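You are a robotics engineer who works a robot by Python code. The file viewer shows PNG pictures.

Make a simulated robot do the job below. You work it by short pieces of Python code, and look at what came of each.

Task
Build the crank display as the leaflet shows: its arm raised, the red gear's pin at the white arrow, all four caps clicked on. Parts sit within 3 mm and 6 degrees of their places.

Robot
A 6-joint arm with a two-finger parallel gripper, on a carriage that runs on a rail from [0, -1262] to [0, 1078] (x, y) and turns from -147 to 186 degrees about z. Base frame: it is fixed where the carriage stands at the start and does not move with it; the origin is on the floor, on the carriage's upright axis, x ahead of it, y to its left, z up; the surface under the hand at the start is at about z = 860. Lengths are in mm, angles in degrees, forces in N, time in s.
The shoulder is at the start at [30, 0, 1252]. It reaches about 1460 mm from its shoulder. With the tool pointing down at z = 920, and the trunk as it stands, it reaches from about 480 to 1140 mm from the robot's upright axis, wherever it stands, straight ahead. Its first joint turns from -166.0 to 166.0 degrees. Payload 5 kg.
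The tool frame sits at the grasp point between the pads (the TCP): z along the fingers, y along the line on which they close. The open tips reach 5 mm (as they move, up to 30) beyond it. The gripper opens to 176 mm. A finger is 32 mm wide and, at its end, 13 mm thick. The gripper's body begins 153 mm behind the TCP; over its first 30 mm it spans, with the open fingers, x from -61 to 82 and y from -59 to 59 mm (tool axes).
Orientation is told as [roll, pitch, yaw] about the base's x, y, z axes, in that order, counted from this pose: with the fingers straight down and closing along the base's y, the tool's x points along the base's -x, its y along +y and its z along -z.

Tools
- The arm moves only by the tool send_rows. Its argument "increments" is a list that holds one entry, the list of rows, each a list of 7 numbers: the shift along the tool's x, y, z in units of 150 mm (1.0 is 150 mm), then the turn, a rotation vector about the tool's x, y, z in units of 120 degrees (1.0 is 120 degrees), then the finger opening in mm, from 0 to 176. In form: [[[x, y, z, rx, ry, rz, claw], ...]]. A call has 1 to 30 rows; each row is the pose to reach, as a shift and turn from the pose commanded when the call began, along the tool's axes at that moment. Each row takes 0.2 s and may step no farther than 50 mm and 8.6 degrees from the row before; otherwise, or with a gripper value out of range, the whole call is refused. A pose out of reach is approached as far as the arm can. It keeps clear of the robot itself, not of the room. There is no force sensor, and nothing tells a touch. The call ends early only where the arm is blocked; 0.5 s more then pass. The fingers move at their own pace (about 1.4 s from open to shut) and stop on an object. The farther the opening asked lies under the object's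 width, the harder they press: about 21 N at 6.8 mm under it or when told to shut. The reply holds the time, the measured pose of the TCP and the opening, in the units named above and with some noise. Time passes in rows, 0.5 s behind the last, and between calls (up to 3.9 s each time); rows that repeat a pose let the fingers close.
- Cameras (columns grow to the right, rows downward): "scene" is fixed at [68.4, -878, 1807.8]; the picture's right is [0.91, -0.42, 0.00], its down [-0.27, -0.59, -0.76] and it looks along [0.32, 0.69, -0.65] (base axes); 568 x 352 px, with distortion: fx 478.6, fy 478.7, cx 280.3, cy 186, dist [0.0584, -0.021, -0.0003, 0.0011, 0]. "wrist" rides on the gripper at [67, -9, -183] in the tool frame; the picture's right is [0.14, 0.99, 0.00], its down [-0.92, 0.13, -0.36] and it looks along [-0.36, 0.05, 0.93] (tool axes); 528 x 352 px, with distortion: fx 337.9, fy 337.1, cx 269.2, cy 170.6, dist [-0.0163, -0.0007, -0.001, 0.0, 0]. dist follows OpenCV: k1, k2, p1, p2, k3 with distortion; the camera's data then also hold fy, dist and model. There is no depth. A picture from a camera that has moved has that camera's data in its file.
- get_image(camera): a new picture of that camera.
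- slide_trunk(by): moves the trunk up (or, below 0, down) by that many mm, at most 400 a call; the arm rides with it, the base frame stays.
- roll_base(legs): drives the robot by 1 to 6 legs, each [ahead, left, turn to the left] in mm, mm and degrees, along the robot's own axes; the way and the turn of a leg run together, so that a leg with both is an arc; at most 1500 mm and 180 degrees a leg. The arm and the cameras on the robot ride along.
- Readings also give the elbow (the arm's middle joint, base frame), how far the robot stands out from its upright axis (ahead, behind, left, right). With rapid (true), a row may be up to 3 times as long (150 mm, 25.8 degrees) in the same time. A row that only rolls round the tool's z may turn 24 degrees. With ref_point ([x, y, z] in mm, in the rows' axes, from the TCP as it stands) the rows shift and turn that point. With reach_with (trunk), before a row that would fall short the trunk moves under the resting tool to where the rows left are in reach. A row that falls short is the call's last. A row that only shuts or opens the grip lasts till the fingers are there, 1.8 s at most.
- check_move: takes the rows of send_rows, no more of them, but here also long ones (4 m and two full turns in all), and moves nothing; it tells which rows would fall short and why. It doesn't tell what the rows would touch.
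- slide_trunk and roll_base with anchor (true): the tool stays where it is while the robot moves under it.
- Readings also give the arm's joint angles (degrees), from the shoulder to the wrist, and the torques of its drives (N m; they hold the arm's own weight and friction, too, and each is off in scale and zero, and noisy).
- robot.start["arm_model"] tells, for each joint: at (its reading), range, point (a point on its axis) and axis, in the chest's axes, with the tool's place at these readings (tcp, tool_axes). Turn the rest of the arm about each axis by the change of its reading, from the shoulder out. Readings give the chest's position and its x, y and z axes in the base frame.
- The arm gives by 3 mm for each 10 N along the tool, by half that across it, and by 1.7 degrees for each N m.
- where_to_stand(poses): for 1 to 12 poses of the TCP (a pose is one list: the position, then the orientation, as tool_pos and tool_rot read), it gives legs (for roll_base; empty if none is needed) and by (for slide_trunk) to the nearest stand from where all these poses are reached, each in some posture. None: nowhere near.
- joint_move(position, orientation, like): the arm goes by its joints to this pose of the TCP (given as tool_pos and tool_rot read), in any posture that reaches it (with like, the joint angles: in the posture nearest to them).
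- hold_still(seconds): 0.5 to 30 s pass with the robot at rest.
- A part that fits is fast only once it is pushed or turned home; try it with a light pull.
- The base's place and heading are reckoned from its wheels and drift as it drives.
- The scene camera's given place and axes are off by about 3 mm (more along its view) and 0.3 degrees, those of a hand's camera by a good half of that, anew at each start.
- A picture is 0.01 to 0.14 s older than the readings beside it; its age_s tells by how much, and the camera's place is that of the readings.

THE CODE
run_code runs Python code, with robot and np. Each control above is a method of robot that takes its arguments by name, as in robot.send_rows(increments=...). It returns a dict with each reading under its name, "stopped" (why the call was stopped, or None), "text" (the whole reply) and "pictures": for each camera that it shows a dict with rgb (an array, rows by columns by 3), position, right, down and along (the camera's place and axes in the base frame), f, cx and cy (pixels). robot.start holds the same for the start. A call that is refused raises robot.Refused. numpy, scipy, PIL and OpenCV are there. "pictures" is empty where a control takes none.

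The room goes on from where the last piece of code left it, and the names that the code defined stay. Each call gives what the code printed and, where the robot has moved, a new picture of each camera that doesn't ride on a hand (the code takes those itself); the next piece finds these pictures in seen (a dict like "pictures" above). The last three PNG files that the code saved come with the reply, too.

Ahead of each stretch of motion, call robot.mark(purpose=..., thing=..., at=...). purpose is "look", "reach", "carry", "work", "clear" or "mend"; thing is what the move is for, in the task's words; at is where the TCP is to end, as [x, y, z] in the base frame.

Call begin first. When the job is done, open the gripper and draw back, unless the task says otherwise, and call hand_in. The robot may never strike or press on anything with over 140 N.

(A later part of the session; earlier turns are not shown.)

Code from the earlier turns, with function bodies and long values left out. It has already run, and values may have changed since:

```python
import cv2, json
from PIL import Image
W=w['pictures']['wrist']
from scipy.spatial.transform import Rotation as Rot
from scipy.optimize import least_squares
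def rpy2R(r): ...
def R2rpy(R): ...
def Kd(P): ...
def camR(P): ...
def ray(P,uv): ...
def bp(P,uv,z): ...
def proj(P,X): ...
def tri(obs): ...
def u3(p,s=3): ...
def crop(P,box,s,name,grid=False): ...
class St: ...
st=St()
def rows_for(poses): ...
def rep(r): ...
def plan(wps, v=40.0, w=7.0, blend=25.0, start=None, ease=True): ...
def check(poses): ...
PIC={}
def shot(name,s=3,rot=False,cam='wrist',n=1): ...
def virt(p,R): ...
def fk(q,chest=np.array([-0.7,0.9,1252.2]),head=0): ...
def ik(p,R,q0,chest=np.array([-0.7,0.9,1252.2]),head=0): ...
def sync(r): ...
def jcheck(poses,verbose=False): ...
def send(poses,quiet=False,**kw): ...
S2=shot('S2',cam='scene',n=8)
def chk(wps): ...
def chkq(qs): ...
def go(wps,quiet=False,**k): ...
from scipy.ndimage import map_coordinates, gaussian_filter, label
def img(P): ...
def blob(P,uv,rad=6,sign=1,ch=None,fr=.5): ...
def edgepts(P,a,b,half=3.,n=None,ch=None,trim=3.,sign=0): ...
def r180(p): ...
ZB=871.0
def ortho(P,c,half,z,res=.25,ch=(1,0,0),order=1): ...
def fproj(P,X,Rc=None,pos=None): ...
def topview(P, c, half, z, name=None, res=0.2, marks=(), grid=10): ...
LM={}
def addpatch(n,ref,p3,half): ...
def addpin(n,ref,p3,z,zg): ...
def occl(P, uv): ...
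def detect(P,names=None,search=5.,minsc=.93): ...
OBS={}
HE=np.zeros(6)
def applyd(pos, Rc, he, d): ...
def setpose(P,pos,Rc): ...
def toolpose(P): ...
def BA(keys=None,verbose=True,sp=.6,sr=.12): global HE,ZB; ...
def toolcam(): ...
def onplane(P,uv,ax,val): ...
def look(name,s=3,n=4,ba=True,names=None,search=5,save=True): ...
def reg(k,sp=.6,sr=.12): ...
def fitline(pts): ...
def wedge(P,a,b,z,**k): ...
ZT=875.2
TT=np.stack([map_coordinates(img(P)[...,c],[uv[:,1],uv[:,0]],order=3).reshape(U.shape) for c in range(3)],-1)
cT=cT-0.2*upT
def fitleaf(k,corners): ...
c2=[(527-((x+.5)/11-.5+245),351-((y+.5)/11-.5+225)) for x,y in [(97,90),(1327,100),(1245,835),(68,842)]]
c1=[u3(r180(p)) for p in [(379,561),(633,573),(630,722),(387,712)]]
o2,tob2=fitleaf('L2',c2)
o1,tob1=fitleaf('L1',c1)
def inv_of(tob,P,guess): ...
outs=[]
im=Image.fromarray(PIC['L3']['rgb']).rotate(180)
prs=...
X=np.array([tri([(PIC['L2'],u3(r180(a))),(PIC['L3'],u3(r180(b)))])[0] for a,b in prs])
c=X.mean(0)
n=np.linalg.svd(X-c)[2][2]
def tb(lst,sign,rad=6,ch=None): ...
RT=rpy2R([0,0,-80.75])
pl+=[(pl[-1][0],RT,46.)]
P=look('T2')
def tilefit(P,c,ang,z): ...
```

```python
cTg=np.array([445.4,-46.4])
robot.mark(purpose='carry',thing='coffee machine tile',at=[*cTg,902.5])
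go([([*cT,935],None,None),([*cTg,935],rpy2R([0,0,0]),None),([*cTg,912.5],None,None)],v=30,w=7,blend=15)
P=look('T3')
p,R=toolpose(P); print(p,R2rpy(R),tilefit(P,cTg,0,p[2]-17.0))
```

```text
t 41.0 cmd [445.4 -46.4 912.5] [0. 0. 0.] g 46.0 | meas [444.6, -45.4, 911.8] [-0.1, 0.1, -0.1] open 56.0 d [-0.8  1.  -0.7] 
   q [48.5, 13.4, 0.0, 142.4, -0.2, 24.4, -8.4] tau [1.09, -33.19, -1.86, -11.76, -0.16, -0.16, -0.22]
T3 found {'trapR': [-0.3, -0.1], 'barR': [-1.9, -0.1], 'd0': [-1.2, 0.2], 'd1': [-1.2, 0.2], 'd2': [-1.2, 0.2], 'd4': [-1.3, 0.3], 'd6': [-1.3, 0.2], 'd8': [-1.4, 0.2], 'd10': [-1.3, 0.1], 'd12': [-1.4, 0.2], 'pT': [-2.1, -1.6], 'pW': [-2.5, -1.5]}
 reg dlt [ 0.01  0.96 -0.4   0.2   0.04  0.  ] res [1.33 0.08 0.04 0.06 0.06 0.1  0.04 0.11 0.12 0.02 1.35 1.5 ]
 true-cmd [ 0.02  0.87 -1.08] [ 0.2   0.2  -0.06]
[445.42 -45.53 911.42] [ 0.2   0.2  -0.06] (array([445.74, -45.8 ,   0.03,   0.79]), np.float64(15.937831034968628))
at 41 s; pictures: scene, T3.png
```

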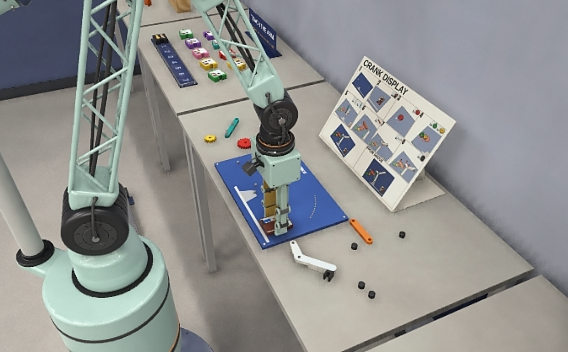

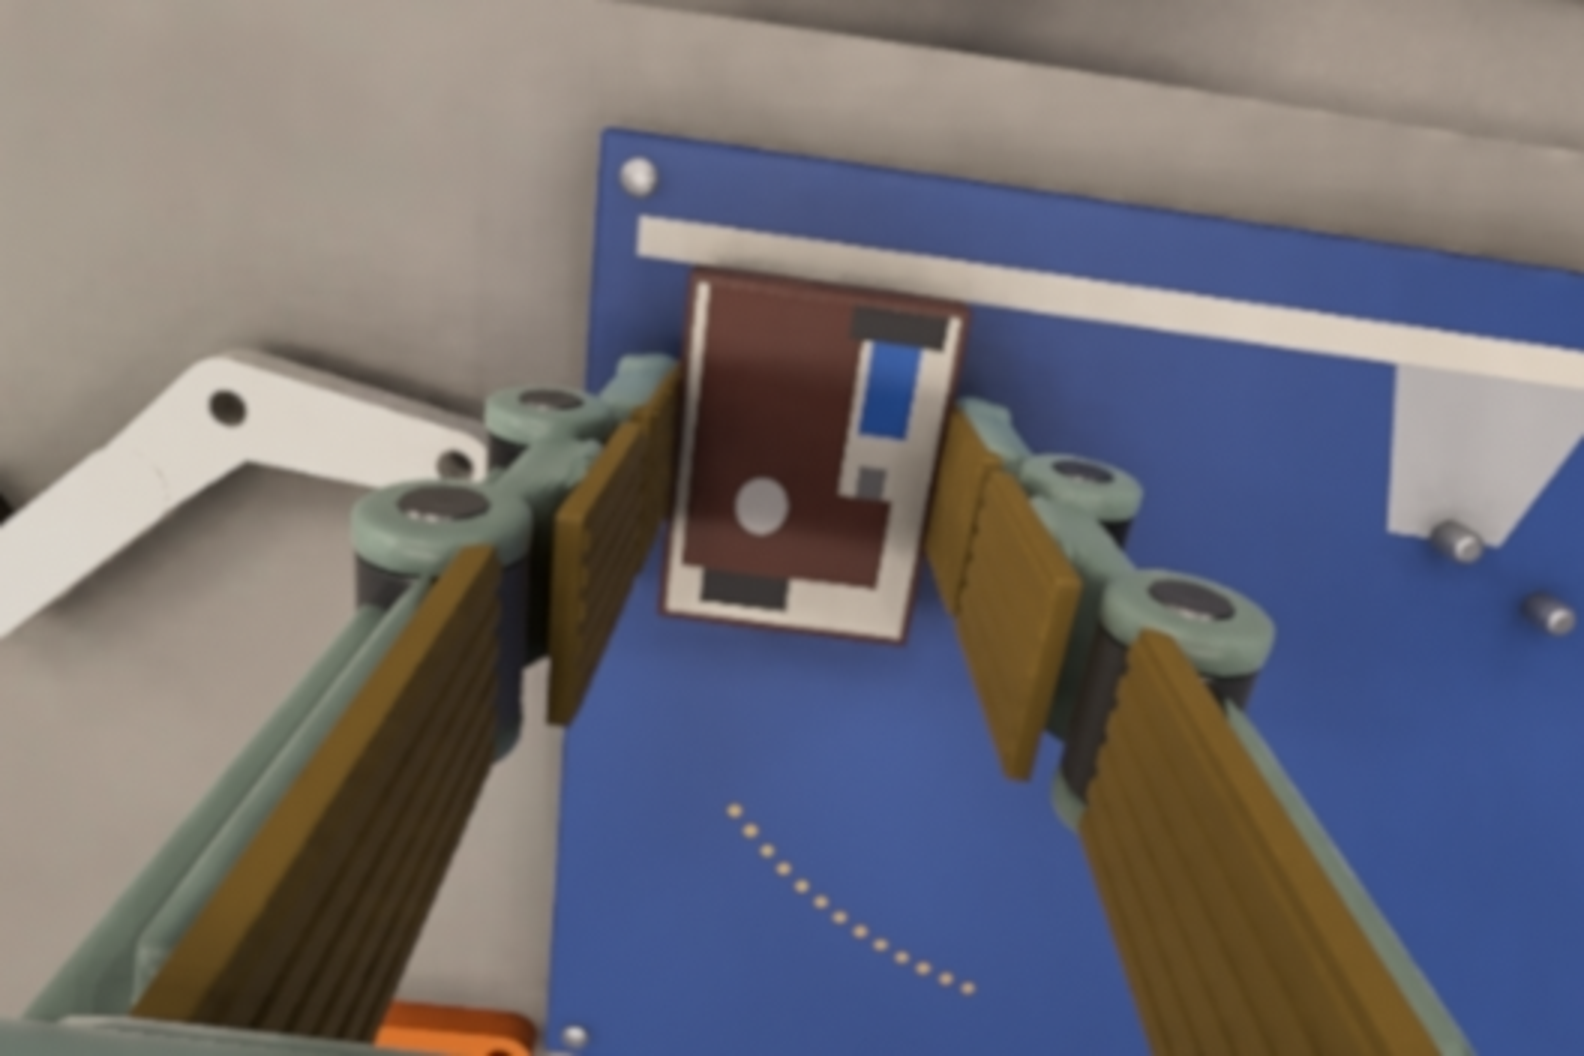

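```python
for n in ('trapR','pT','pW'): OBS['T3'].pop(n)
setpose(P,*applyd(*P['raw'],HE,np.zeros(6))); reg('T3'); p,R=toolpose(P); x=tilefit(P,cTg,0,p[2]-17.0)[0]; print(x)
d=cTg-x[:2]; tgt=st.p[:2]+d
go([([*tgt,909],None,None),([*tgt,901.5],None,None)],v=4,blend=1)
P=look('T4',names=[n for n in LM if n[0]=='d']+['barR'])
p,R=toolpose(P); print(p,R2rpy(R),tilefit(P,cTg,0,p[2]-17.0))
```

```text
reg dlt [-0.07  1.1  -0.29  0.03  0.01 -0.01] res [0.02 0.04 0.01 0.06 0.07 0.04 0.11 0.08 0.05]
 true-cmd [-0.07  1.01 -0.98] [ 0.03  0.17 -0.07]
[445.66 -45.72   0.04   0.79]
t 42.2 cmd [445.14 -47.08 901.5 ] [0. 0. 0.] g 46.0 | meas [443.9, -46.6, 905.0] [-0.1, 0.1, -0.1] open 56.0 d [-1.24  0.48  3.5 ] 
   q [48.5, 14.2, 0.0, 142.9, -0.3, 22.9, -8.4] tau [1.37, -26.55, -1.5, -10.61, -0.01, -0.98, -0.23]
T4 found {'barR': [-0.8, 0.4], 'd0': [-0.3, 0.5], 'd1': [-0.3, 0.4], 'd2': [-0.3, 0.5], 'd4': [-0.3, 0.5], 'd6': [-0.3, 0.5], 'd8': [-0.4, 0.6], 'd10': [-0.5, 0.4], 'd12': [-0.6, 0.5]}
 reg dlt [-0.22  0.36 -0.32  0.03  0.02 -0.04] res [0.   0.   0.1  0.01 0.08 0.04 0.09 0.05 0.1 ]
 true-cmd [-0.25  1.34  2.56] [-0.16 -0.07 -0.05]
[444.89 -45.74 904.06] [-0.16 -0.07 -0.05] (array([445.37, -46.13,   0.09,   0.76]), np.float64(15.551729248836615))
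at 42 s; pictures: scene, T4.png
```

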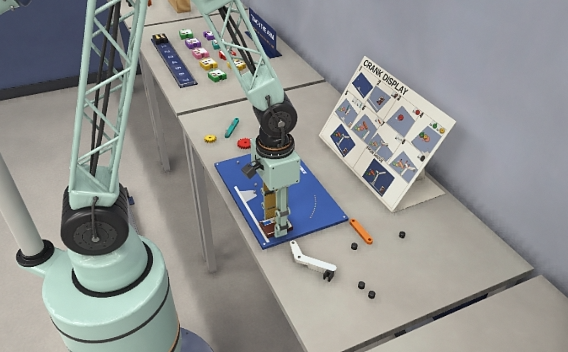

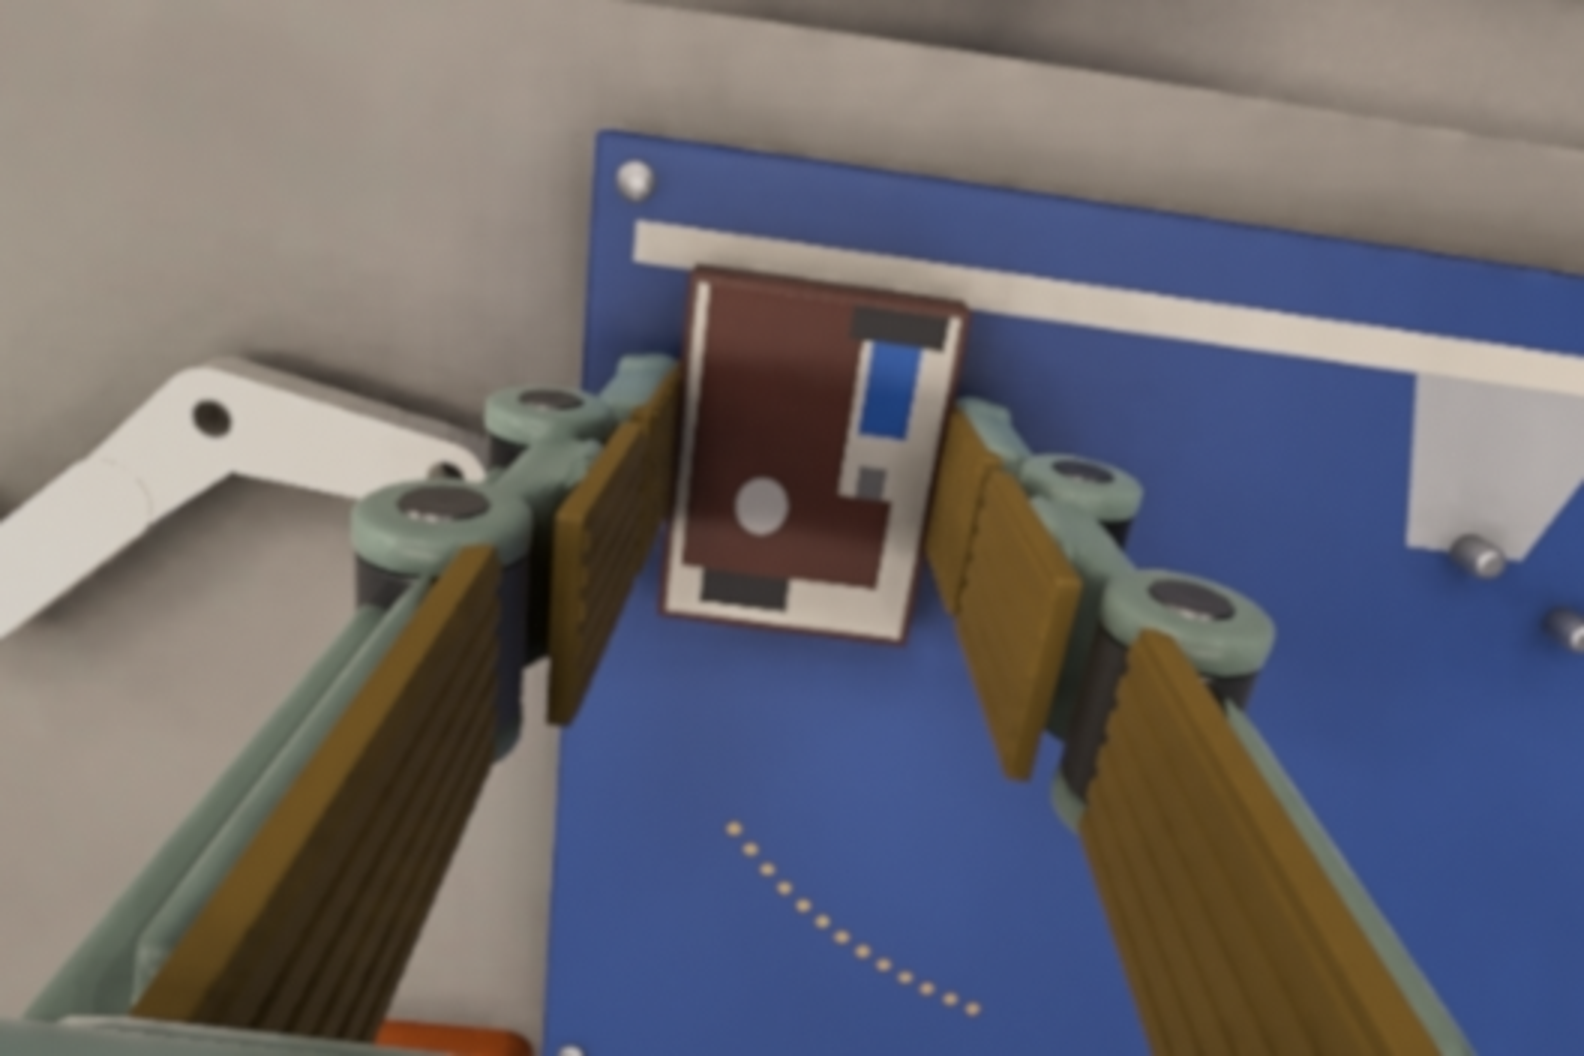

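```python
def vert(P,uv,xy):
    v=ray(P,uv)[0]; o=P['position']; t=((np.array(xy)-o[:2])@v[:2])/(v[:2]@v[:2]); X=o+v*t; return X[2],np.linalg.norm(X[:2]-xy)
for k,tp_,bt in [('A3',(140,452),(168,434)),('A3',(350,597),(375,578)),('A1',(66,581),(91,563)),('A1',(245,696),(264,676)),('B6',(349,958),(361,937))]:
    P=PIC[k]; X=bp(P,u3(tp_),ZT); print(k,X,vert(P,u3(bt),X[:2]))
crop(PIC['A3'],(30,130,140,215),10,'a.png'); crop(PIC['A3'],(430,130,528,260),9,'b.png')
S5=shot('S5',cam='scene',n=6); crop(S5,(245,195,315,260),14,'c.png'); import os; os.remove('S5.png')
```

```text
A3 [ 388.4  -312.59  875.2 ] (np.float64(864.1179009238714), np.float64(0.7705698242067403))
A3 [ 440.42 -304.19  875.2 ] (np.float64(863.2312599659092), np.float64(1.1188650153090323))
A1 [ 388.37 -312.29  875.2 ] (np.float64(864.3970396644557), np.float64(0.51279804479244))
A1 [ 441.64 -303.6   875.2 ] (np.float64(864.3695007228966), np.float64(0.0734339045223473))
B6 [ 388.25 -311.5   875.2 ] (np.float64(864.6488264230745), np.float64(0.15255198922813815))
at 42 s; pictures: a.png, b.png, c.png
```

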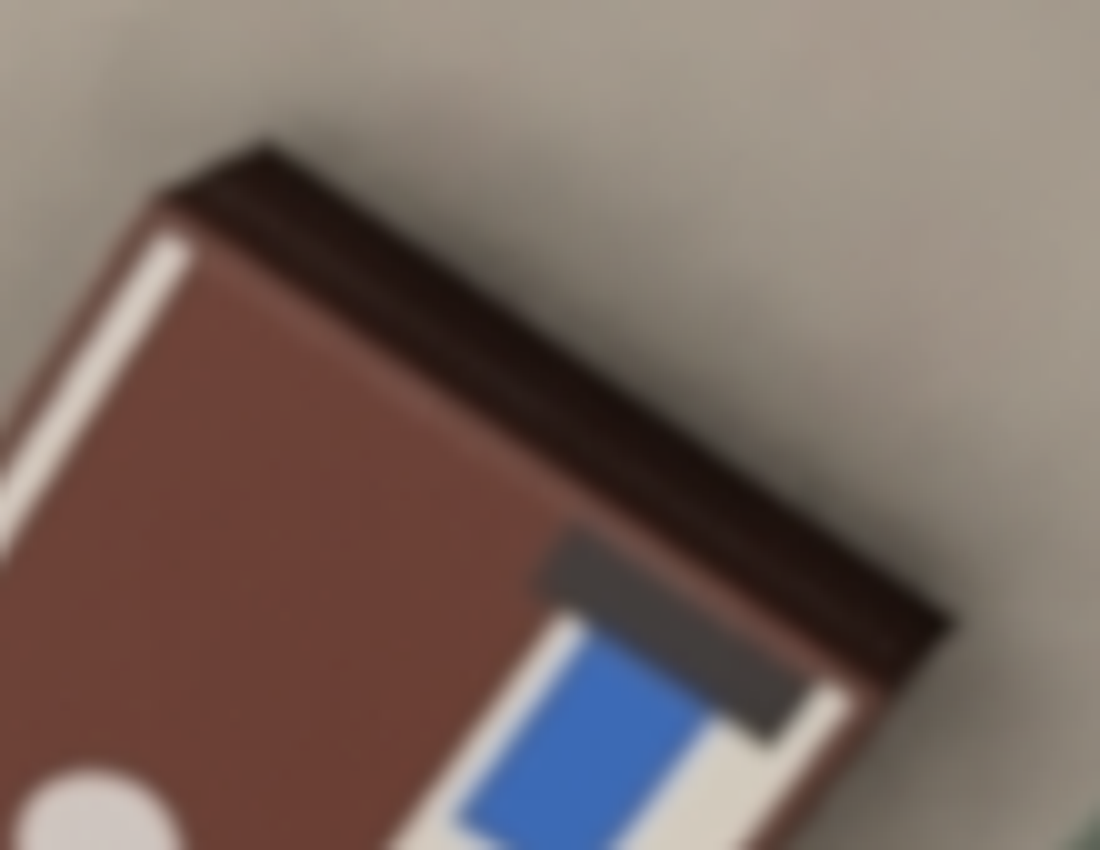

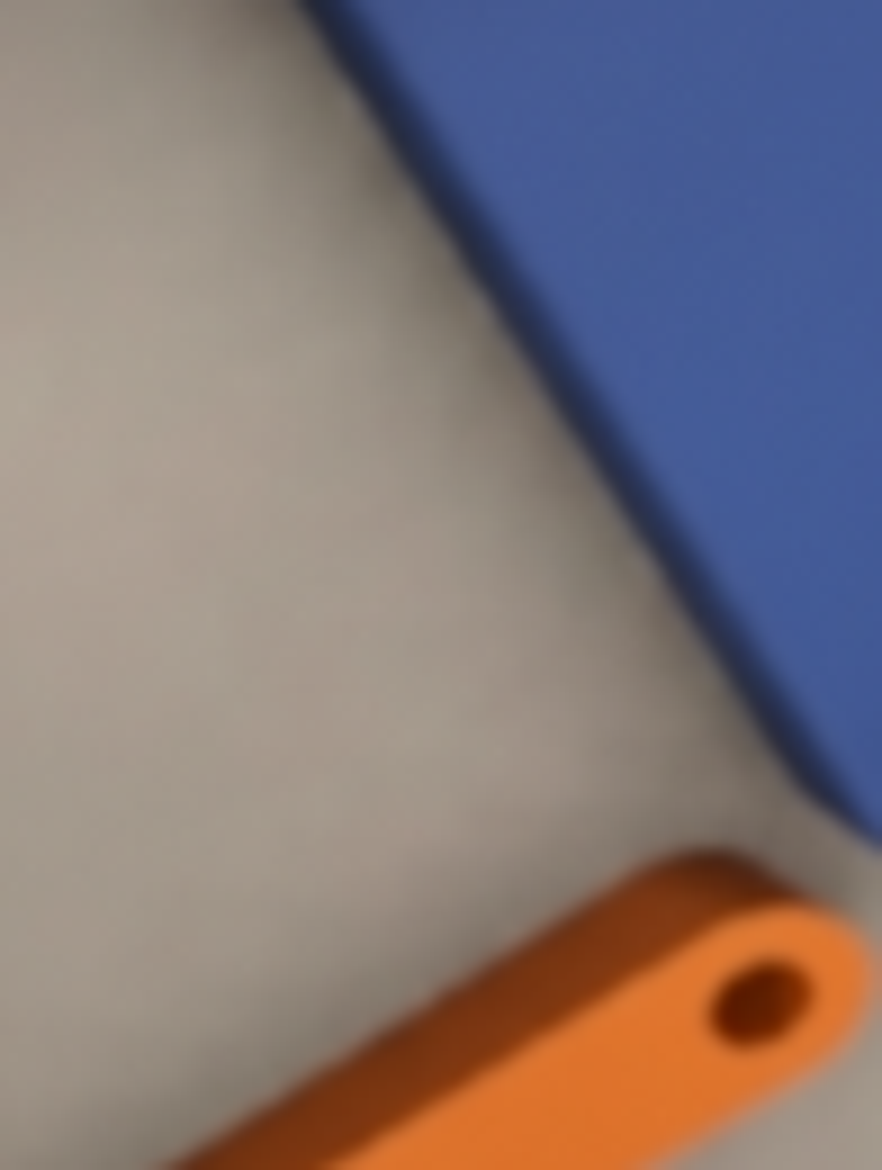

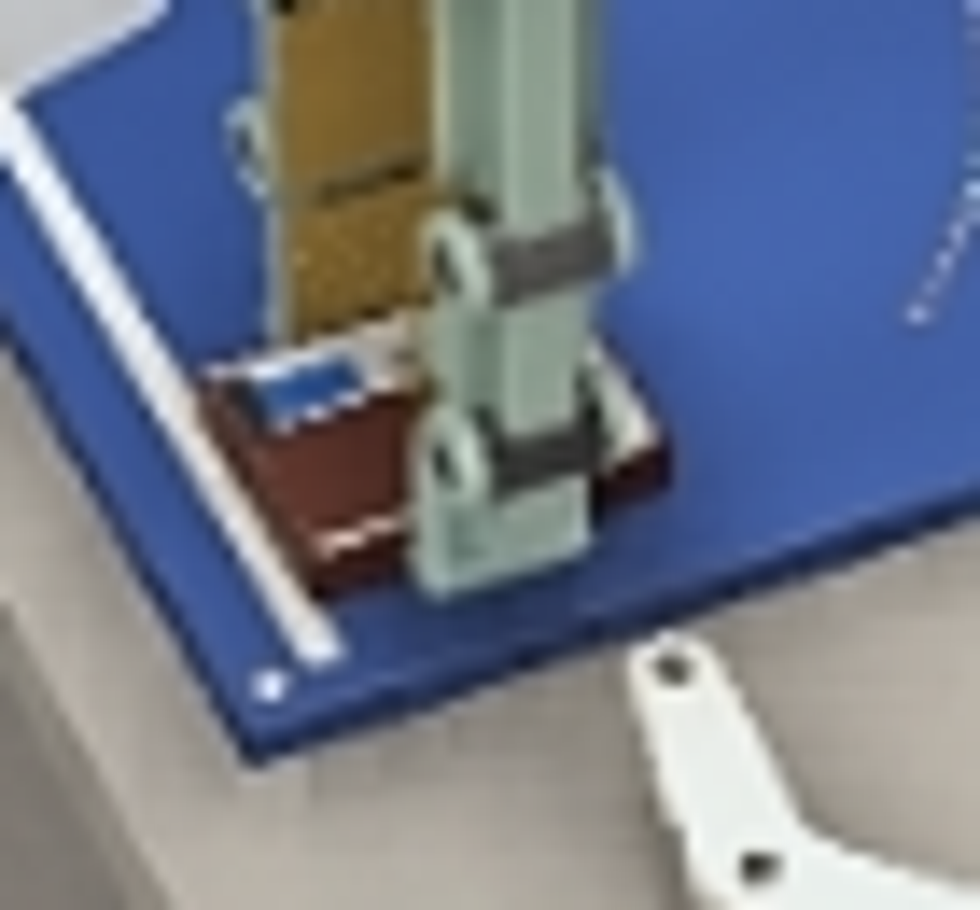

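```python
robot.mark(purpose='work',thing='coffee machine tile (press home)',at=[*cTg,901])
go([([*tgt,897.5],None,None)],v=3)
P=look('T5',names=[n for n in LM if n[0]=='d']+['barR'])
p,R=toolpose(P); print(p,R2rpy(R),tilefit(P,cTg,0,p[2]-17.0))
```

```text
t 42.9 cmd [445.14 -47.08 897.5 ] [0. 0. 0.] g 46.0 | meas [444.0, -46.7, 904.9] [0.0, 0.4, 0.0] open 56.0 d [-1.14  0.38  7.4 ] 
   q [48.6, 14.2, 0.0, 142.8, -0.2, 23.2, -8.6] tau [1.69, -25.25, -1.89, -9.69, -0.46, -1.68, 0.09]
T5 found {'barR': [1.2, 1.5], 'd0': [0.6, 0.8], 'd1': [0.6, 0.7], 'd2': [0.6, 0.8], 'd4': [0.7, 0.9], 'd6': [0.8, 0.9], 'd8': [0.7, 0.9], 'd10': [0.9, 1.0], 'd12': [0.7, 1.1]}
 reg dlt [-0.83 -0.82 -0.04  0.05 -0.01  0.02] res [0.05 0.02 0.11 0.03 0.07 0.07 0.05 0.07 0.13]
 true-cmd [-0.11  1.31  6.64] [-0.03  0.17 -0.05]
[445.02 -45.77 904.14] [-0.03  0.17 -0.05] (array([445.43, -46.1 ,   0.06,   0.79]), np.float64(15.343157521672214))
at 43 s; pictures: scene, T5.png
```

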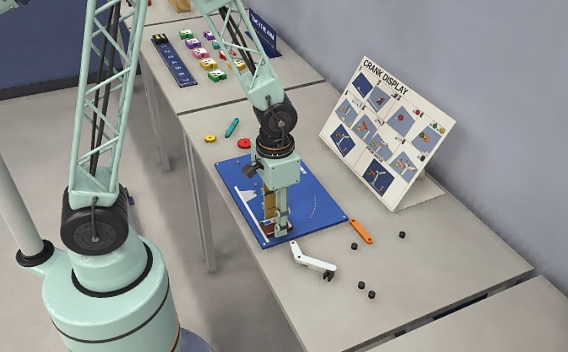

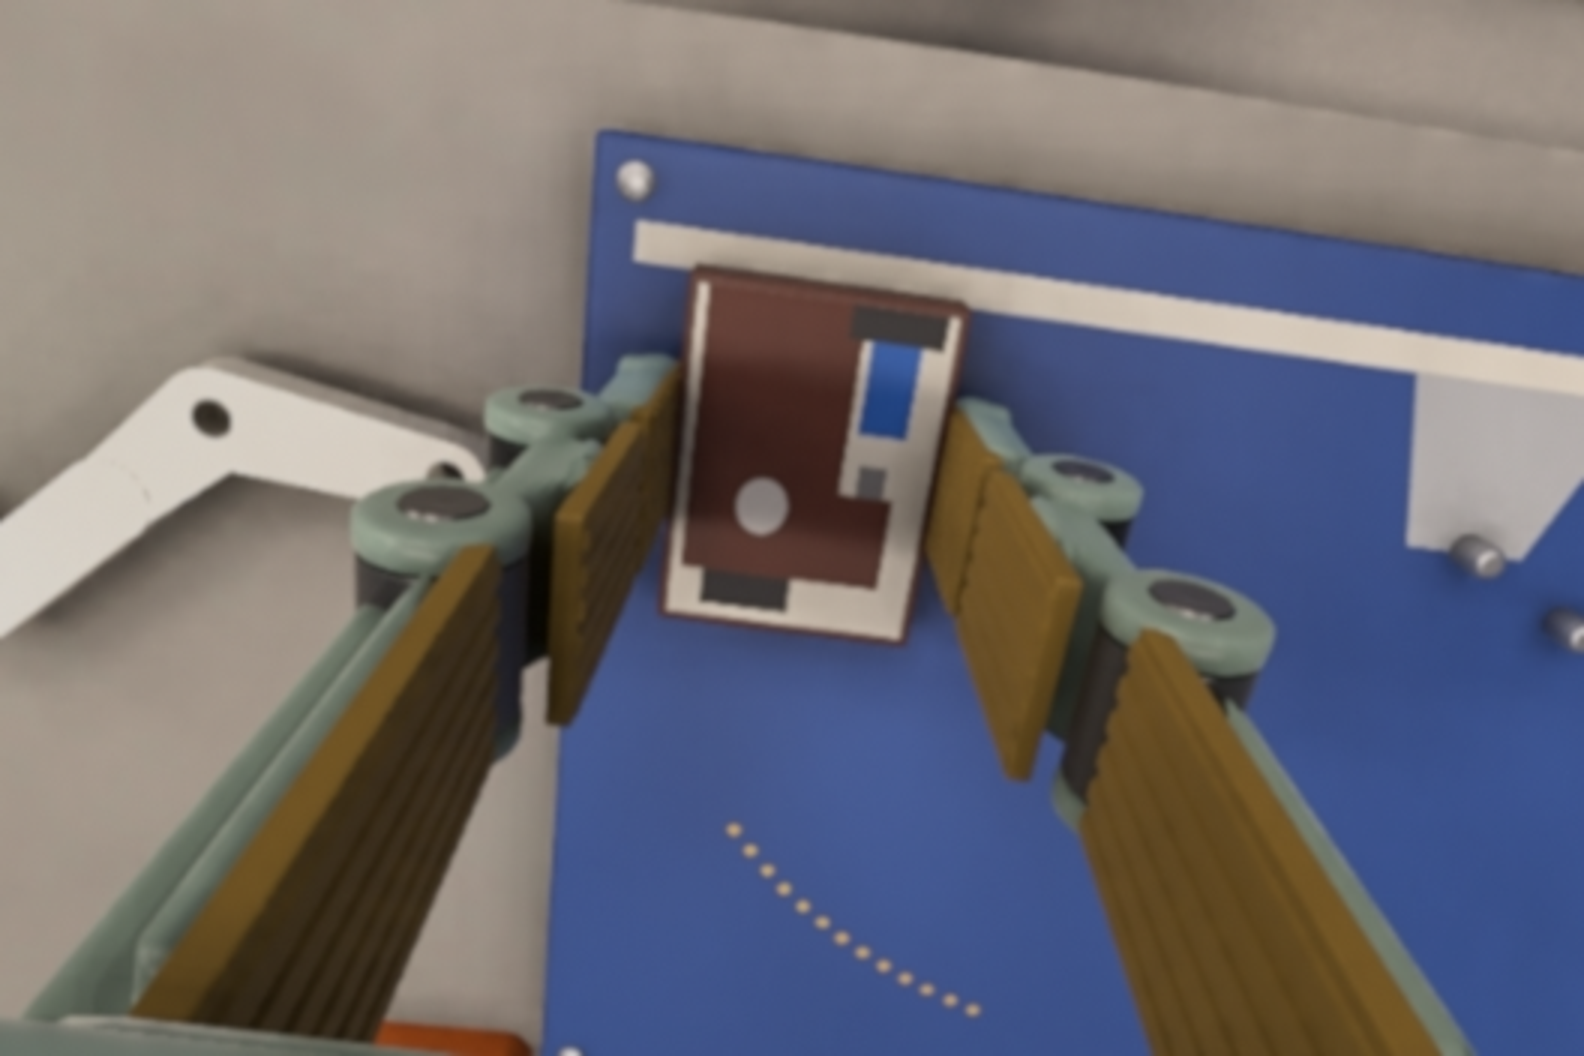

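```python
# register the scene camera on the board, then look at the board's right side face
Sx=dict(S2); Sx['raw']=(np.array(S2['position']).copy(),camR(S2))
so={}
for n,p,r_ in [('arrow',(776,482),4)]: so[n]=(np.array([518.4,246.8,ZB]),blob(S2,u3(p),r_,1,(1,0,0))[0])
for n,p,Xw in [('s1',(652,493),(395,283)),('s2',(860,437),(633.7,283)),('s3',(1032,651),(633.7,-86.6)),('s4',(793,732),(395,-86.6))]: so[n]=(np.array([*Xw,ZB+1.5]),blob(S2,u3(p),2.5,1,(1,0,0))[0])
so['d0']=(LM['d0']['X'],u3((945,587)));so['d12']=(LM['d12']['X'],u3((931,652)))
def f(d):
    Rc=Rot.from_rotvec(d[3:],degrees=True).as_matrix()@Sx['raw'][1]; return np.r_[d/[3,3,3,.3,.3,.3],np.ravel([fproj(Sx,X,Rc,Sx['raw'][0]+d[:3])[0]-uv for X,uv in so.values()])/.25]
s=least_squares(f,np.zeros(6)); print(s.x,s.fun[6:]*.25); SCN=(Sx['raw'][0]+s.x[:3],Rot.from_rotvec(s.x[3:],degrees=True).as_matrix()@Sx['raw'][1]); setpose(Sx,*SCN)
zs=np.arange(880,850,-1.)
for P_,xs in ((Sx,np.arange(520,620,2.)),(PIC['A3'],np.arange(520,600,2.))):
    print([(int(z),int(np.mean(map_coordinates(img(P_)[...,2],fproj(P_,np.c_[xs,np.full(len(xs),-96.6),np.full(len(xs),z)])[:,::-1].T,order=3)))) for z in zs])
print(tri([(Sx,blob(S2,u3((961,967)),4,1)[0]),(PIC['T1'],blob(PIC['T1'],u3((756,447)),12,1)[0])]))
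print(tri([(Sx,blob(S2,u3((961,967)),4,1)[0]),(PIC['A1'],blob(PIC['A1'],u3((52,733)),11,1)[0])]))
print(tri([(Sx,blob(S2,u3((736,428)),3,-1,(1,0,0))[0]),(PIC['B4'],blob(PIC['B4'],u3((1096,435)),7,-1,(1,0,0))[0])]))
print(tri([(PIC['B6'],blob(PIC['B6'],u3((1143,872)),6,-1,(1,0,0))[0]),(PIC['A1'],blob(PIC['A1'],u3((1024,929)),6,-1,(1,0,0))[0]),(W,blob(W,u3((1156,507)),5,-1,(1,0,0))[0])]))
print(tri([(PIC['B5'],blob(PIC['B5'],u3((1499,283)),7,-1,(0,1,0))[0]),(PIC['B4'],blob(PIC['B4'],u3((988,712)),7,-1,(0,1,0))[0])]))
```

```text
[ 5.56  4.72 -4.5  -0.29  0.02 -0.22] [-0.08  0.3   0.39 -0.15 -0.28 -0.14 -0.37 -0.16  0.37 -0.47 -0.18  0.47  0.18  0.19]
[(880, 170), (879, 169), (878, 167), (877, 163), (876, 156), (875, 145), (874, 133), (873, 119), (872, 106), (871, 94), (870, 84), (869, 76), (868, 71), (867, 71), (866, 77), (865, 88), (864, 103), (863, 119), (862, 134), (861, 144), (860, 149), (859, 150), (858, 148), (857, 145), (856, 143), (855, 142), (854, 142), (853, 142), (852, 143), (851, 144)]
[(880, 141), (879, 141), (878, 139), (877, 138), (876, 134), (875, 130), (874, 123), (873, 115), (872, 106), (871, 96), (870, 87), (869, 79), (868, 73), (867, 68), (866, 64), (865, 60), (864, 59), (863, 61), (862, 66), (861, 72), (860, 78), (859, 81), (858, 83), (857, 84), (856, 85), (855, 86), (854, 87), (853, 88), (852, 90), (851, 92)]
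(array([ 413.97, -355.4 ,  875.73]), [array([ 0.05, -0.01]), array([-0.11, -0.09])])
(array([ 414.  , -355.33,  875.64]), [array([ 0.04, -0.01]), array([-0.06, -0.11])])
(array([517.71, 358.27, 871.71]), [array([-0.09,  0.02]), array([-0.07,  0.3 ])])
(array([ 652.79, -188.14,  870.87]), [array([0.07, 0.12]), array([ 0.1 , -0.09]), array([-0.03, -0.07])])
(array([611.72, 321.63, 870.53]), [array([0.03, 0.05]), array([ 0.  , -0.05])])
at 43 s; pictures: none, as the robot has not moved
```

```python
def yline(P,a3,b3,ax,at,**k):
    e=edgepts(P,u3(a3),u3(b3),**k); o=[]
    for z in (856,866):
        c,d=fitline(bp(P,e,z)[:,:2]); o.append(c[ax]+d[ax]/d[1-ax]*(at-c[1-ax]))
    return o
print('near edge x at y=-30')
for nm,P_,a,b in [('T5',PIC['T5'],(640,3),(1560,145)),('T3',PIC['T3'],(640,3),(1560,147)),('B6',PIC['B6'],(453,20),(412,235)),('B5',PIC['B5'],(440,10),(320,120)),('A1',PIC['A1'],(470,8),(30,470)),('Sx',Sx,(660,585),(830,895))]:
    print(nm,yline(P_,a,b,0,-30,half=3))
print('right edge y at x=470')
for nm,P_,a,b in [('T1',PIC['T1'],(720,693),(1080,797)),('A3',PIC['A3'],(5,793),(150,908)),('A1',PIC['A1'],(3,879),(100,947)),('W',W,(735,20),(690,450)),('Sx',Sx,(1040,1048),(1300,935))]:
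    print(nm,yline(P_,a,b,1,470,half=2.5))
```

```text
near edge x at y=-30
T5 [np.float64(359.41436342344826), np.float64(360.2661499637399)]
T3 [np.float64(359.42927544456325), np.float64(360.267077774372)]
B6 [np.float64(358.48220476205495), np.float64(361.79886379819186)]
B5 [np.float64(358.96592178312534), np.float64(361.6844123553345)]
A1 [np.float64(358.8942810133455), np.float64(361.52191116841453)]
Sx [np.float64(361.9024151230342), np.float64(358.8725094585566)]
right edge y at x=470
T1 [np.float64(-437.54918645017773), np.float64(-431.66021036699703)]
A3 [np.float64(-436.10529908572704), np.float64(-423.8546736226736)]
A1 [np.float64(-437.8041476324329), np.float64(-424.49249072545945)]
W [np.float64(-431.5686595917149), np.float64(-430.8135297371829)]
Sx [np.float64(-427.06183830534917), np.float64(-431.7766191538565)]
at 43 s; pictures: none, as the robot has not moved
```

```python
ZTAB=861.0
robot.mark(purpose='work',thing='coffee machine tile (light pull)',at=[*cTg,905])
go([([*tgt,906.8],None,None)],v=5)
P=look('T6',names=[n for n in LM if n[0]=='d']+['barR'],save=False)
p,R=toolpose(P); print(p,R2rpy(R),tilefit(P,cTg,0,p[2]-17.0))
```

```text
t 44.1 cmd [445.14 -47.08 906.8 ] [0. 0. 0.] g 46.0 | meas [444.4, -46.7, 907.4] [0.1, 0.3, 0.0] open 56.0 d [-0.74  0.38  0.6 ] 
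   q [48.7, 13.8, 0.0, 142.8, 0.2, 23.5, -9.0] tau [2.91, -32.05, -1.88, -10.06, -0.72, 0.04, -0.01]
T6 found {'barR': [0.4, 0.8], 'd0': [0.2, 0.3], 'd1': [0.2, 0.3], 'd2': [0.2, 0.3], 'd4': [0.2, 0.4], 'd6': [0.2, 0.3], 'd8': [0.1, 0.4], 'd10': [0.2, 0.2], 'd12': [0.2, 0.4]}
 reg dlt [-0.48 -0.24  0.21 -0.02  0.01  0.  ] res [0.05 0.03 0.02 0.02 0.05 0.04 0.1  0.12 0.04]
 true-cmd [-0.32  1.22 -0.01] [ 0.14  0.14 -0.03]
[444.81 -45.86 906.79] [ 0.14  0.14 -0.03] (array([445.25, -46.13,   0.05,   0.75]), np.float64(15.262444368211705))
at 44 s; pictures: scene
```

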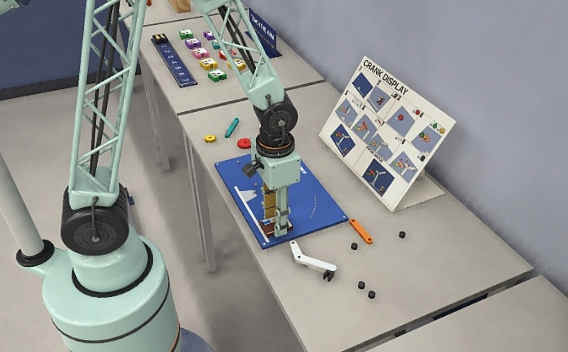

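```python
robot.mark(purpose='carry',thing='coffee machine tile',at=[*cTg,904])
tg2=tgt+[-.2,.6]
send(plan([([*tg2,902.5],None,None)],v=4))
robot.mark(purpose='clear',thing='coffee machine tile',at=[*cTg,950])
send([(st.p,st.R,72.)])
P=look('T7',names=[n for n in LM if n[0]=='d']+['barR'],save=False); print(tilefit(P,cTg,0,ZB+14.2))
# red gear: pin direction now and wanted
P=PIC['B4']
rh=bp(P,blob(P,u3((1096,435)),7,-1,(1,0,0))[0],871)
for z in (886,890,894): print(z,[ (bp(PIC[k],blob(PIC[k],u3(p),7,1,(0,1,1))[0],z)-rh)[:2] for k,p in (('B4',(1074,494)),('B1',r180((568,537))))], bp(Sx,u3((753,417)),z)[:2]-rh[:2])
print(rh, 'arrow dir',np.degrees(np.arctan2(*(np.array([518.42,246.78])-LM['pR']['X'][:2])[::-1])))
topview(PIC['B4'],(500,240),60,ZB,'a.png',res=.12,marks=[(*LM[n]['X'][:2],3.5) for n in ('pR','pY','pG')])
```

```text
t 44.8 cmd [444.94 -46.48 902.5 ] [0. 0. 0.] g 46.0 | meas [443.3, -46.7, 904.8] [0.0, 0.4, -0.1] open 56.0 d [-1.64 -0.22  2.3 ] 
   q [48.5, 14.2, 0.0, 142.9, -0.2, 23.1, -8.5] tau [1.81, -29.26, -2.04, -9.33, -0.13, 0.32, -0.15]
t 45.6 cmd [444.94 -46.48 902.5 ] [0. 0. 0.] g 72.0 | meas [445.7, -47.0, 903.5] [-0.1, 0.4, -0.1] open 72.5 d [ 0.76 -0.52  1.  ] 
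   q [48.6, 14.3, 0.0, 143.0, -0.2, 22.9, -8.5] tau [0.99, -32.6, -1.44, -10.11, -0.17, 0.22, -0.06]
T7 found {'barR': [-1.4, 1.6], 'd0': [-0.9, 0.3], 'd1': [-0.9, 0.4], 'd2': [-0.9, 0.5], 'd4': [-0.9, 0.5], 'd6': [-0.8, 0.6], 'd8': [-1.0, 0.6], 'd10': [-0.8, 0.7], 'd12': [-1.0, 0.9]}
 reg dlt [-1.04  0.67  0.16  0.07 -0.05 -0.06] res [0.04 0.07 0.04 0.03 0.02 0.06 0.09 0.05 0.16]
 true-cmd [-0.08  0.7  -0.34] [-0.01  0.11 -0.06]
(array([445.1 , -46.13,   0.02,   0.83]), np.float64(13.716191604244221))
886 [array([ 15.32, -11.07]), array([ 15.46, -11.18])] [17.67 -9.91]
890 [array([ 14.32, -12.15]), array([ 14.48, -12.09])] [ 15.66 -15.24]
894 [array([ 13.33, -13.22]), array([ 13.5 , -13.01])] [ 13.65 -20.57]
[517.56 358.54 871.  ] arrow dir 79.29302033997305
at 46 s; pictures: scene, a.png
```

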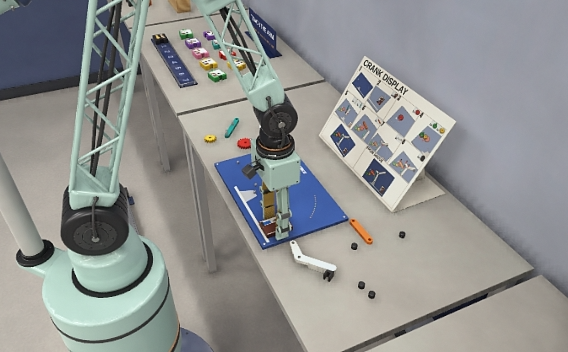

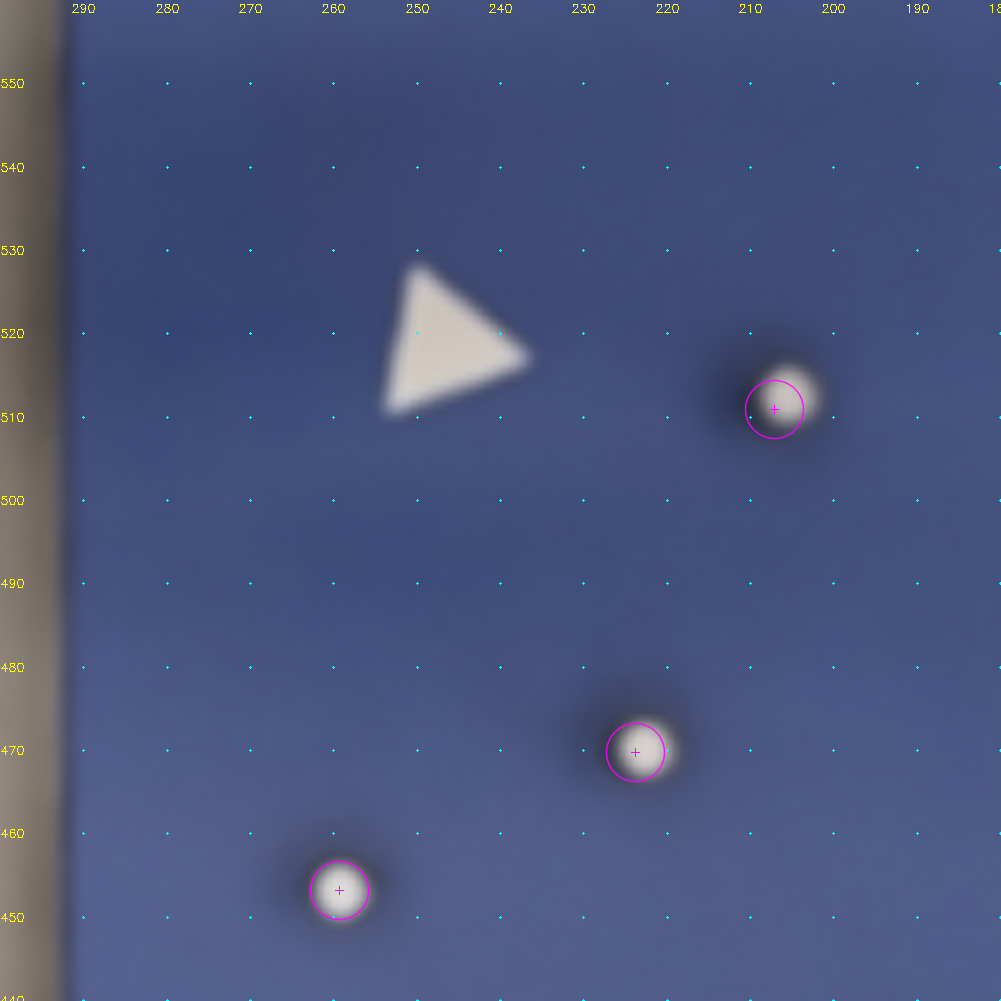

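```python
LM['pB1']['gone']=LM['pB2']['gone']=True; LM['trapR']['gone']=True
def circfit(P,c,z,r,ch,sign,half=1.8,angs=None,fixr=False,it=2,thr=None):
    # edge of a circle in the plane z; sign=+1: brighter outside
    I=img(P)@np.array(ch,float); c=np.array(c[:2],float); angs=np.radians(np.arange(0,360,7.5) if angs is None else angs)
    for k in range(it):
        g=np.arange(r-half,r+half+.001,.05); U=np.c_[np.cos(angs),np.sin(angs)]; XY=c+U[:,None,:]*g[None,:,None]
        uv=fproj(P,np.c_[XY.reshape(-1,2),np.full(XY.size//2,z)]); A=map_coordinates(I,[uv[:,1],uv[:,0]],order=3,mode='nearest').reshape(len(angs),-1)
        D=np.clip(np.gradient(A,axis=1)*sign,0,None); w=np.clip(D-.6*D.max(1,keepdims=True),0,None); rr=(w*g).sum(1)/(w.sum(1)+1e-9); E=c+U*rr[:,None]; ok=D.max(1)>.25*np.median(D.max(1))
        s=least_squares(lambda x:np.linalg.norm(E[ok]-x[:2],axis=1)-(r if fixr else x[2]),[*c,r],loss='soft_l1',f_scale=.1); c=s.x[:2]; r=r if fixr else s.x[2]
    return c,round(float(r),2),round(float(np.std(np.linalg.norm(E[ok]-c,axis=1))),2)
def teeth(P,c,z,r,ch,N=None,angs=None):
    I=img(P)@np.array(ch,float); a=np.radians(np.arange(0,360,1.) if angs is None else angs); A=0
    for rr in (r-.7,r,r+.7):
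        uv=fproj(P,np.c_[c[0]+rr*np.cos(a),c[1]+rr*np.sin(a),np.full(len(a),z)]); A=A+map_coordinates(I,[uv[:,1],uv[:,0]],order=3,mode='nearest')
    A=A-A.mean()
    if N is None: N=max(range(10,26),key=lambda n:abs((A*np.exp(1j*n*a)).sum()))
    return N,round(float(np.degrees(np.angle((A*np.exp(1j*N*a)).sum()))/N),2)
CH=dict(R=(1,-1,0),Y=(.7,.7,-1.2),G=(-.5,1,-.3))
for k in ('B1','B4','B5'):
    P=PIC[k]
    for nm,c,ch_,rt in (('R',rh,(1,0,0),25.5),('Y',(418.6,433.8),(1,1,0),18),('G',(611.6,321.6),(0,1,0),20.5)):
        if k=='B5' and nm!='G': continue
        cc=circfit(P,c,871,4,ch_,1); print(k,nm,cc,teeth(P,cc[0],871,rt,CH[nm]))
print(tri([(PIC['B4'],u3((1021,768))),(PIC['B1'],u3(r180((637,267)))),(Sx,u3((832,403)))]))
im=np.array(Image.fromarray(PIC['L2']['rgb']))
frm=inv_of(tob2,PIC['L2'],np.mean(c2,0))
src=np.float32([frm(p) for p in [(600,293),(600,73),(420,73),(420,293)]]); Hm=cv2.getPerspectiveTransform(src,np.float32([[0,0],[1320,0],[1320,1080],[0,1080]]))
O=cv2.warpPerspective(img(PIC['L2']).astype(np.float32),Hm,(1320,1080),flags=cv2.INTER_LANCZOS4); O=(O*1.5).clip(0,255).astype(np.uint8)
for n in ('pR','pY','pG','pT','pW'): cv2.circle(O,(int((293-LM[n]['X'][1])*6),int((600-LM[n]['X'][0])*6)),21,(255,0,255),1)
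Image.fromarray(O).save('a.png')
```

```text
B1 R (array([517.59, 358.6 ]), 3.67, 0.03) (20, -0.84)
B1 Y (array([418.71, 434.11]), 3.77, 0.06) (14, -10.65)
B1 G (array([611.13, 321.33]), 3.77, 0.05) (16, 9.34)
B4 R (array([517.66, 358.62]), 3.76, 0.04) (20, -0.87)
B4 Y (array([418.68, 434.16]), 3.89, 0.04) (14, -10.72)
B4 G (array([611.21, 321.34]), 3.76, 0.08) (16, 9.25)
B5 G (array([611.3 , 321.41]), 3.82, 0.08) (16, 8.81)
(array([621.  , 327.4 , 892.86]), [array([-0.13,  0.4 ]), array([0.16, 0.08]), array([-0.11,  0.08])])
at 46 s; pictures: a.png
```

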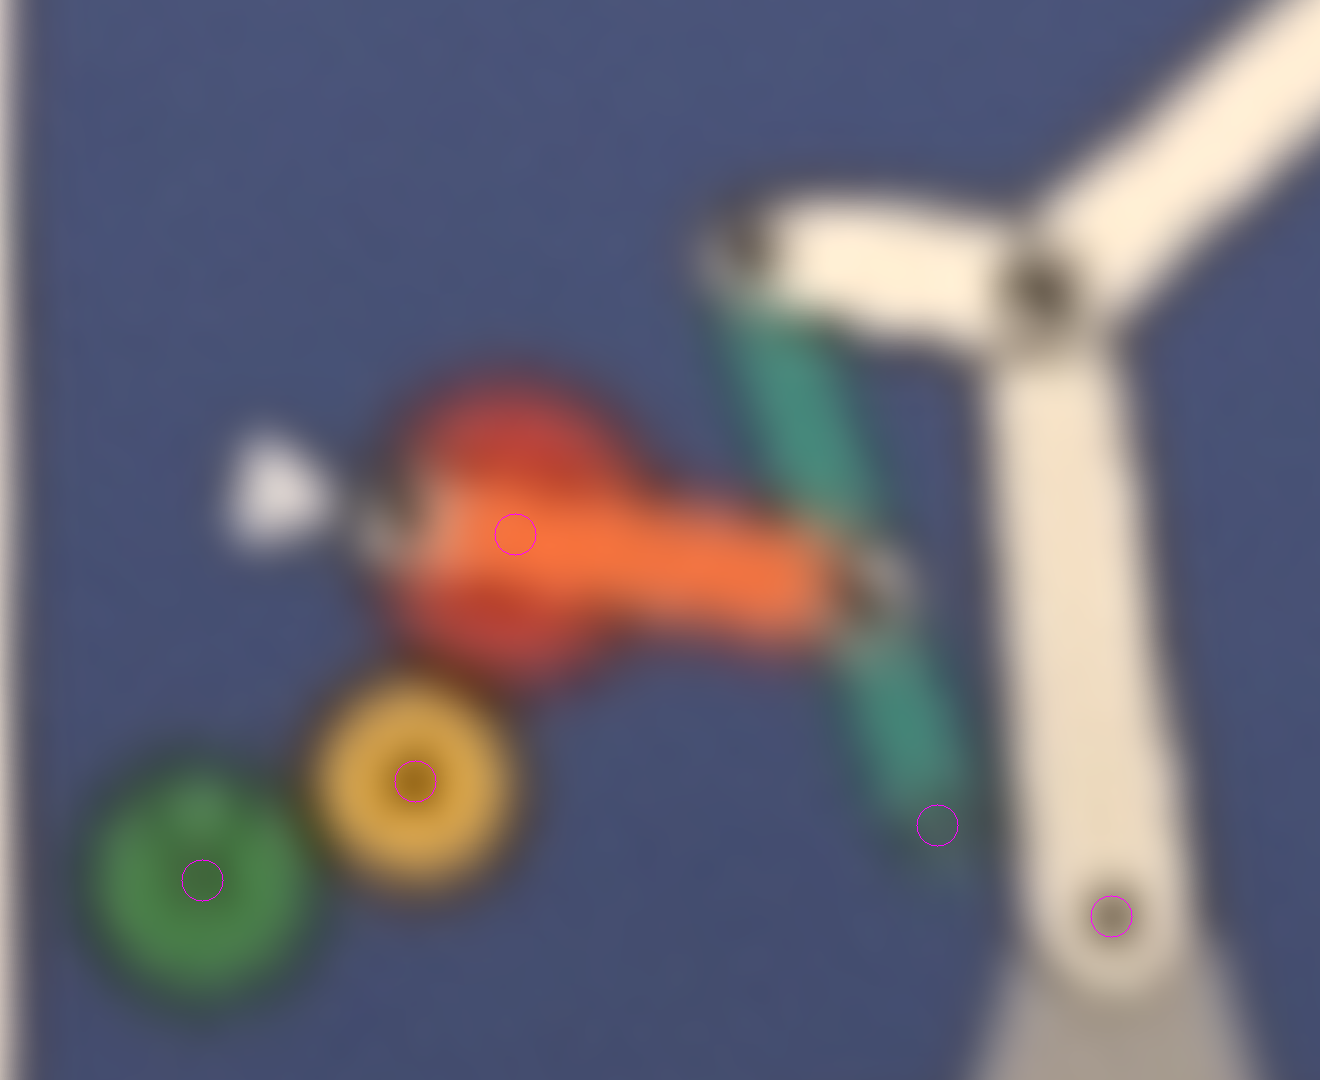

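```python
cR=np.array([517.62,358.6]); yR=-99.85
robot.mark(purpose='reach',thing='red gear',at=[*cR,891])
go([([*tg2,945],None,None),([*cR,945],rpy2R([0,0,yR]),None),([*cR,925],None,None)],v=36,w=7.5,blend=18)
P=look('R1')
cc=circfit(P,cR,871,3.8,(1,0,0),1); print(cc,teeth(P,cc[0],871,25.5,CH['R'],20))
for z in (870,871,872): print(z,circfit(P,cR,z,3.8,(1,0,0),1)[0],circfit(PIC['B4'],cR,z,3.8,(1,0,0),1)[0])
```

```text
t 49.7 cmd [517.62 358.6  925.  ] [  0.     0.   -99.85] g 72.0 | meas [516.7, 359.0, 925.5] [-0.1, 0.1, -99.9] open 72.5 d [-0.92  0.4   0.5 ] 
   q [5.3, 22.7, 0.0, 122.1, 0.1, 35.2, 134.2] tau [1.01, -45.04, -1.7, -14.27, -0.16, 0.06, -0.01]
R1 found {'arrow': [-0.4, -2.8], 'pR': [-0.8, -3.1], 'pY': [-0.9, -2.8], 'pG': [-1.3, -1.8]}
 reg dlt [ 0.38 -2.2   0.35 -0.13 -0.07 -0.01] res [0.26 0.48 0.27 1.1 ]
 true-cmd [-0.19 -0.8  -1.12] [-0.15  0.01 -0.03]
(array([517.89, 358.89]), 3.96, 0.04) (20, -1.01)
870 [517.89 358.6 ] [517.85 358.91]
871 [517.89 358.89] [517.66 358.62]
872 [517.9  359.17] [517.47 358.33]
at 50 s; pictures: scene, R1.png
```

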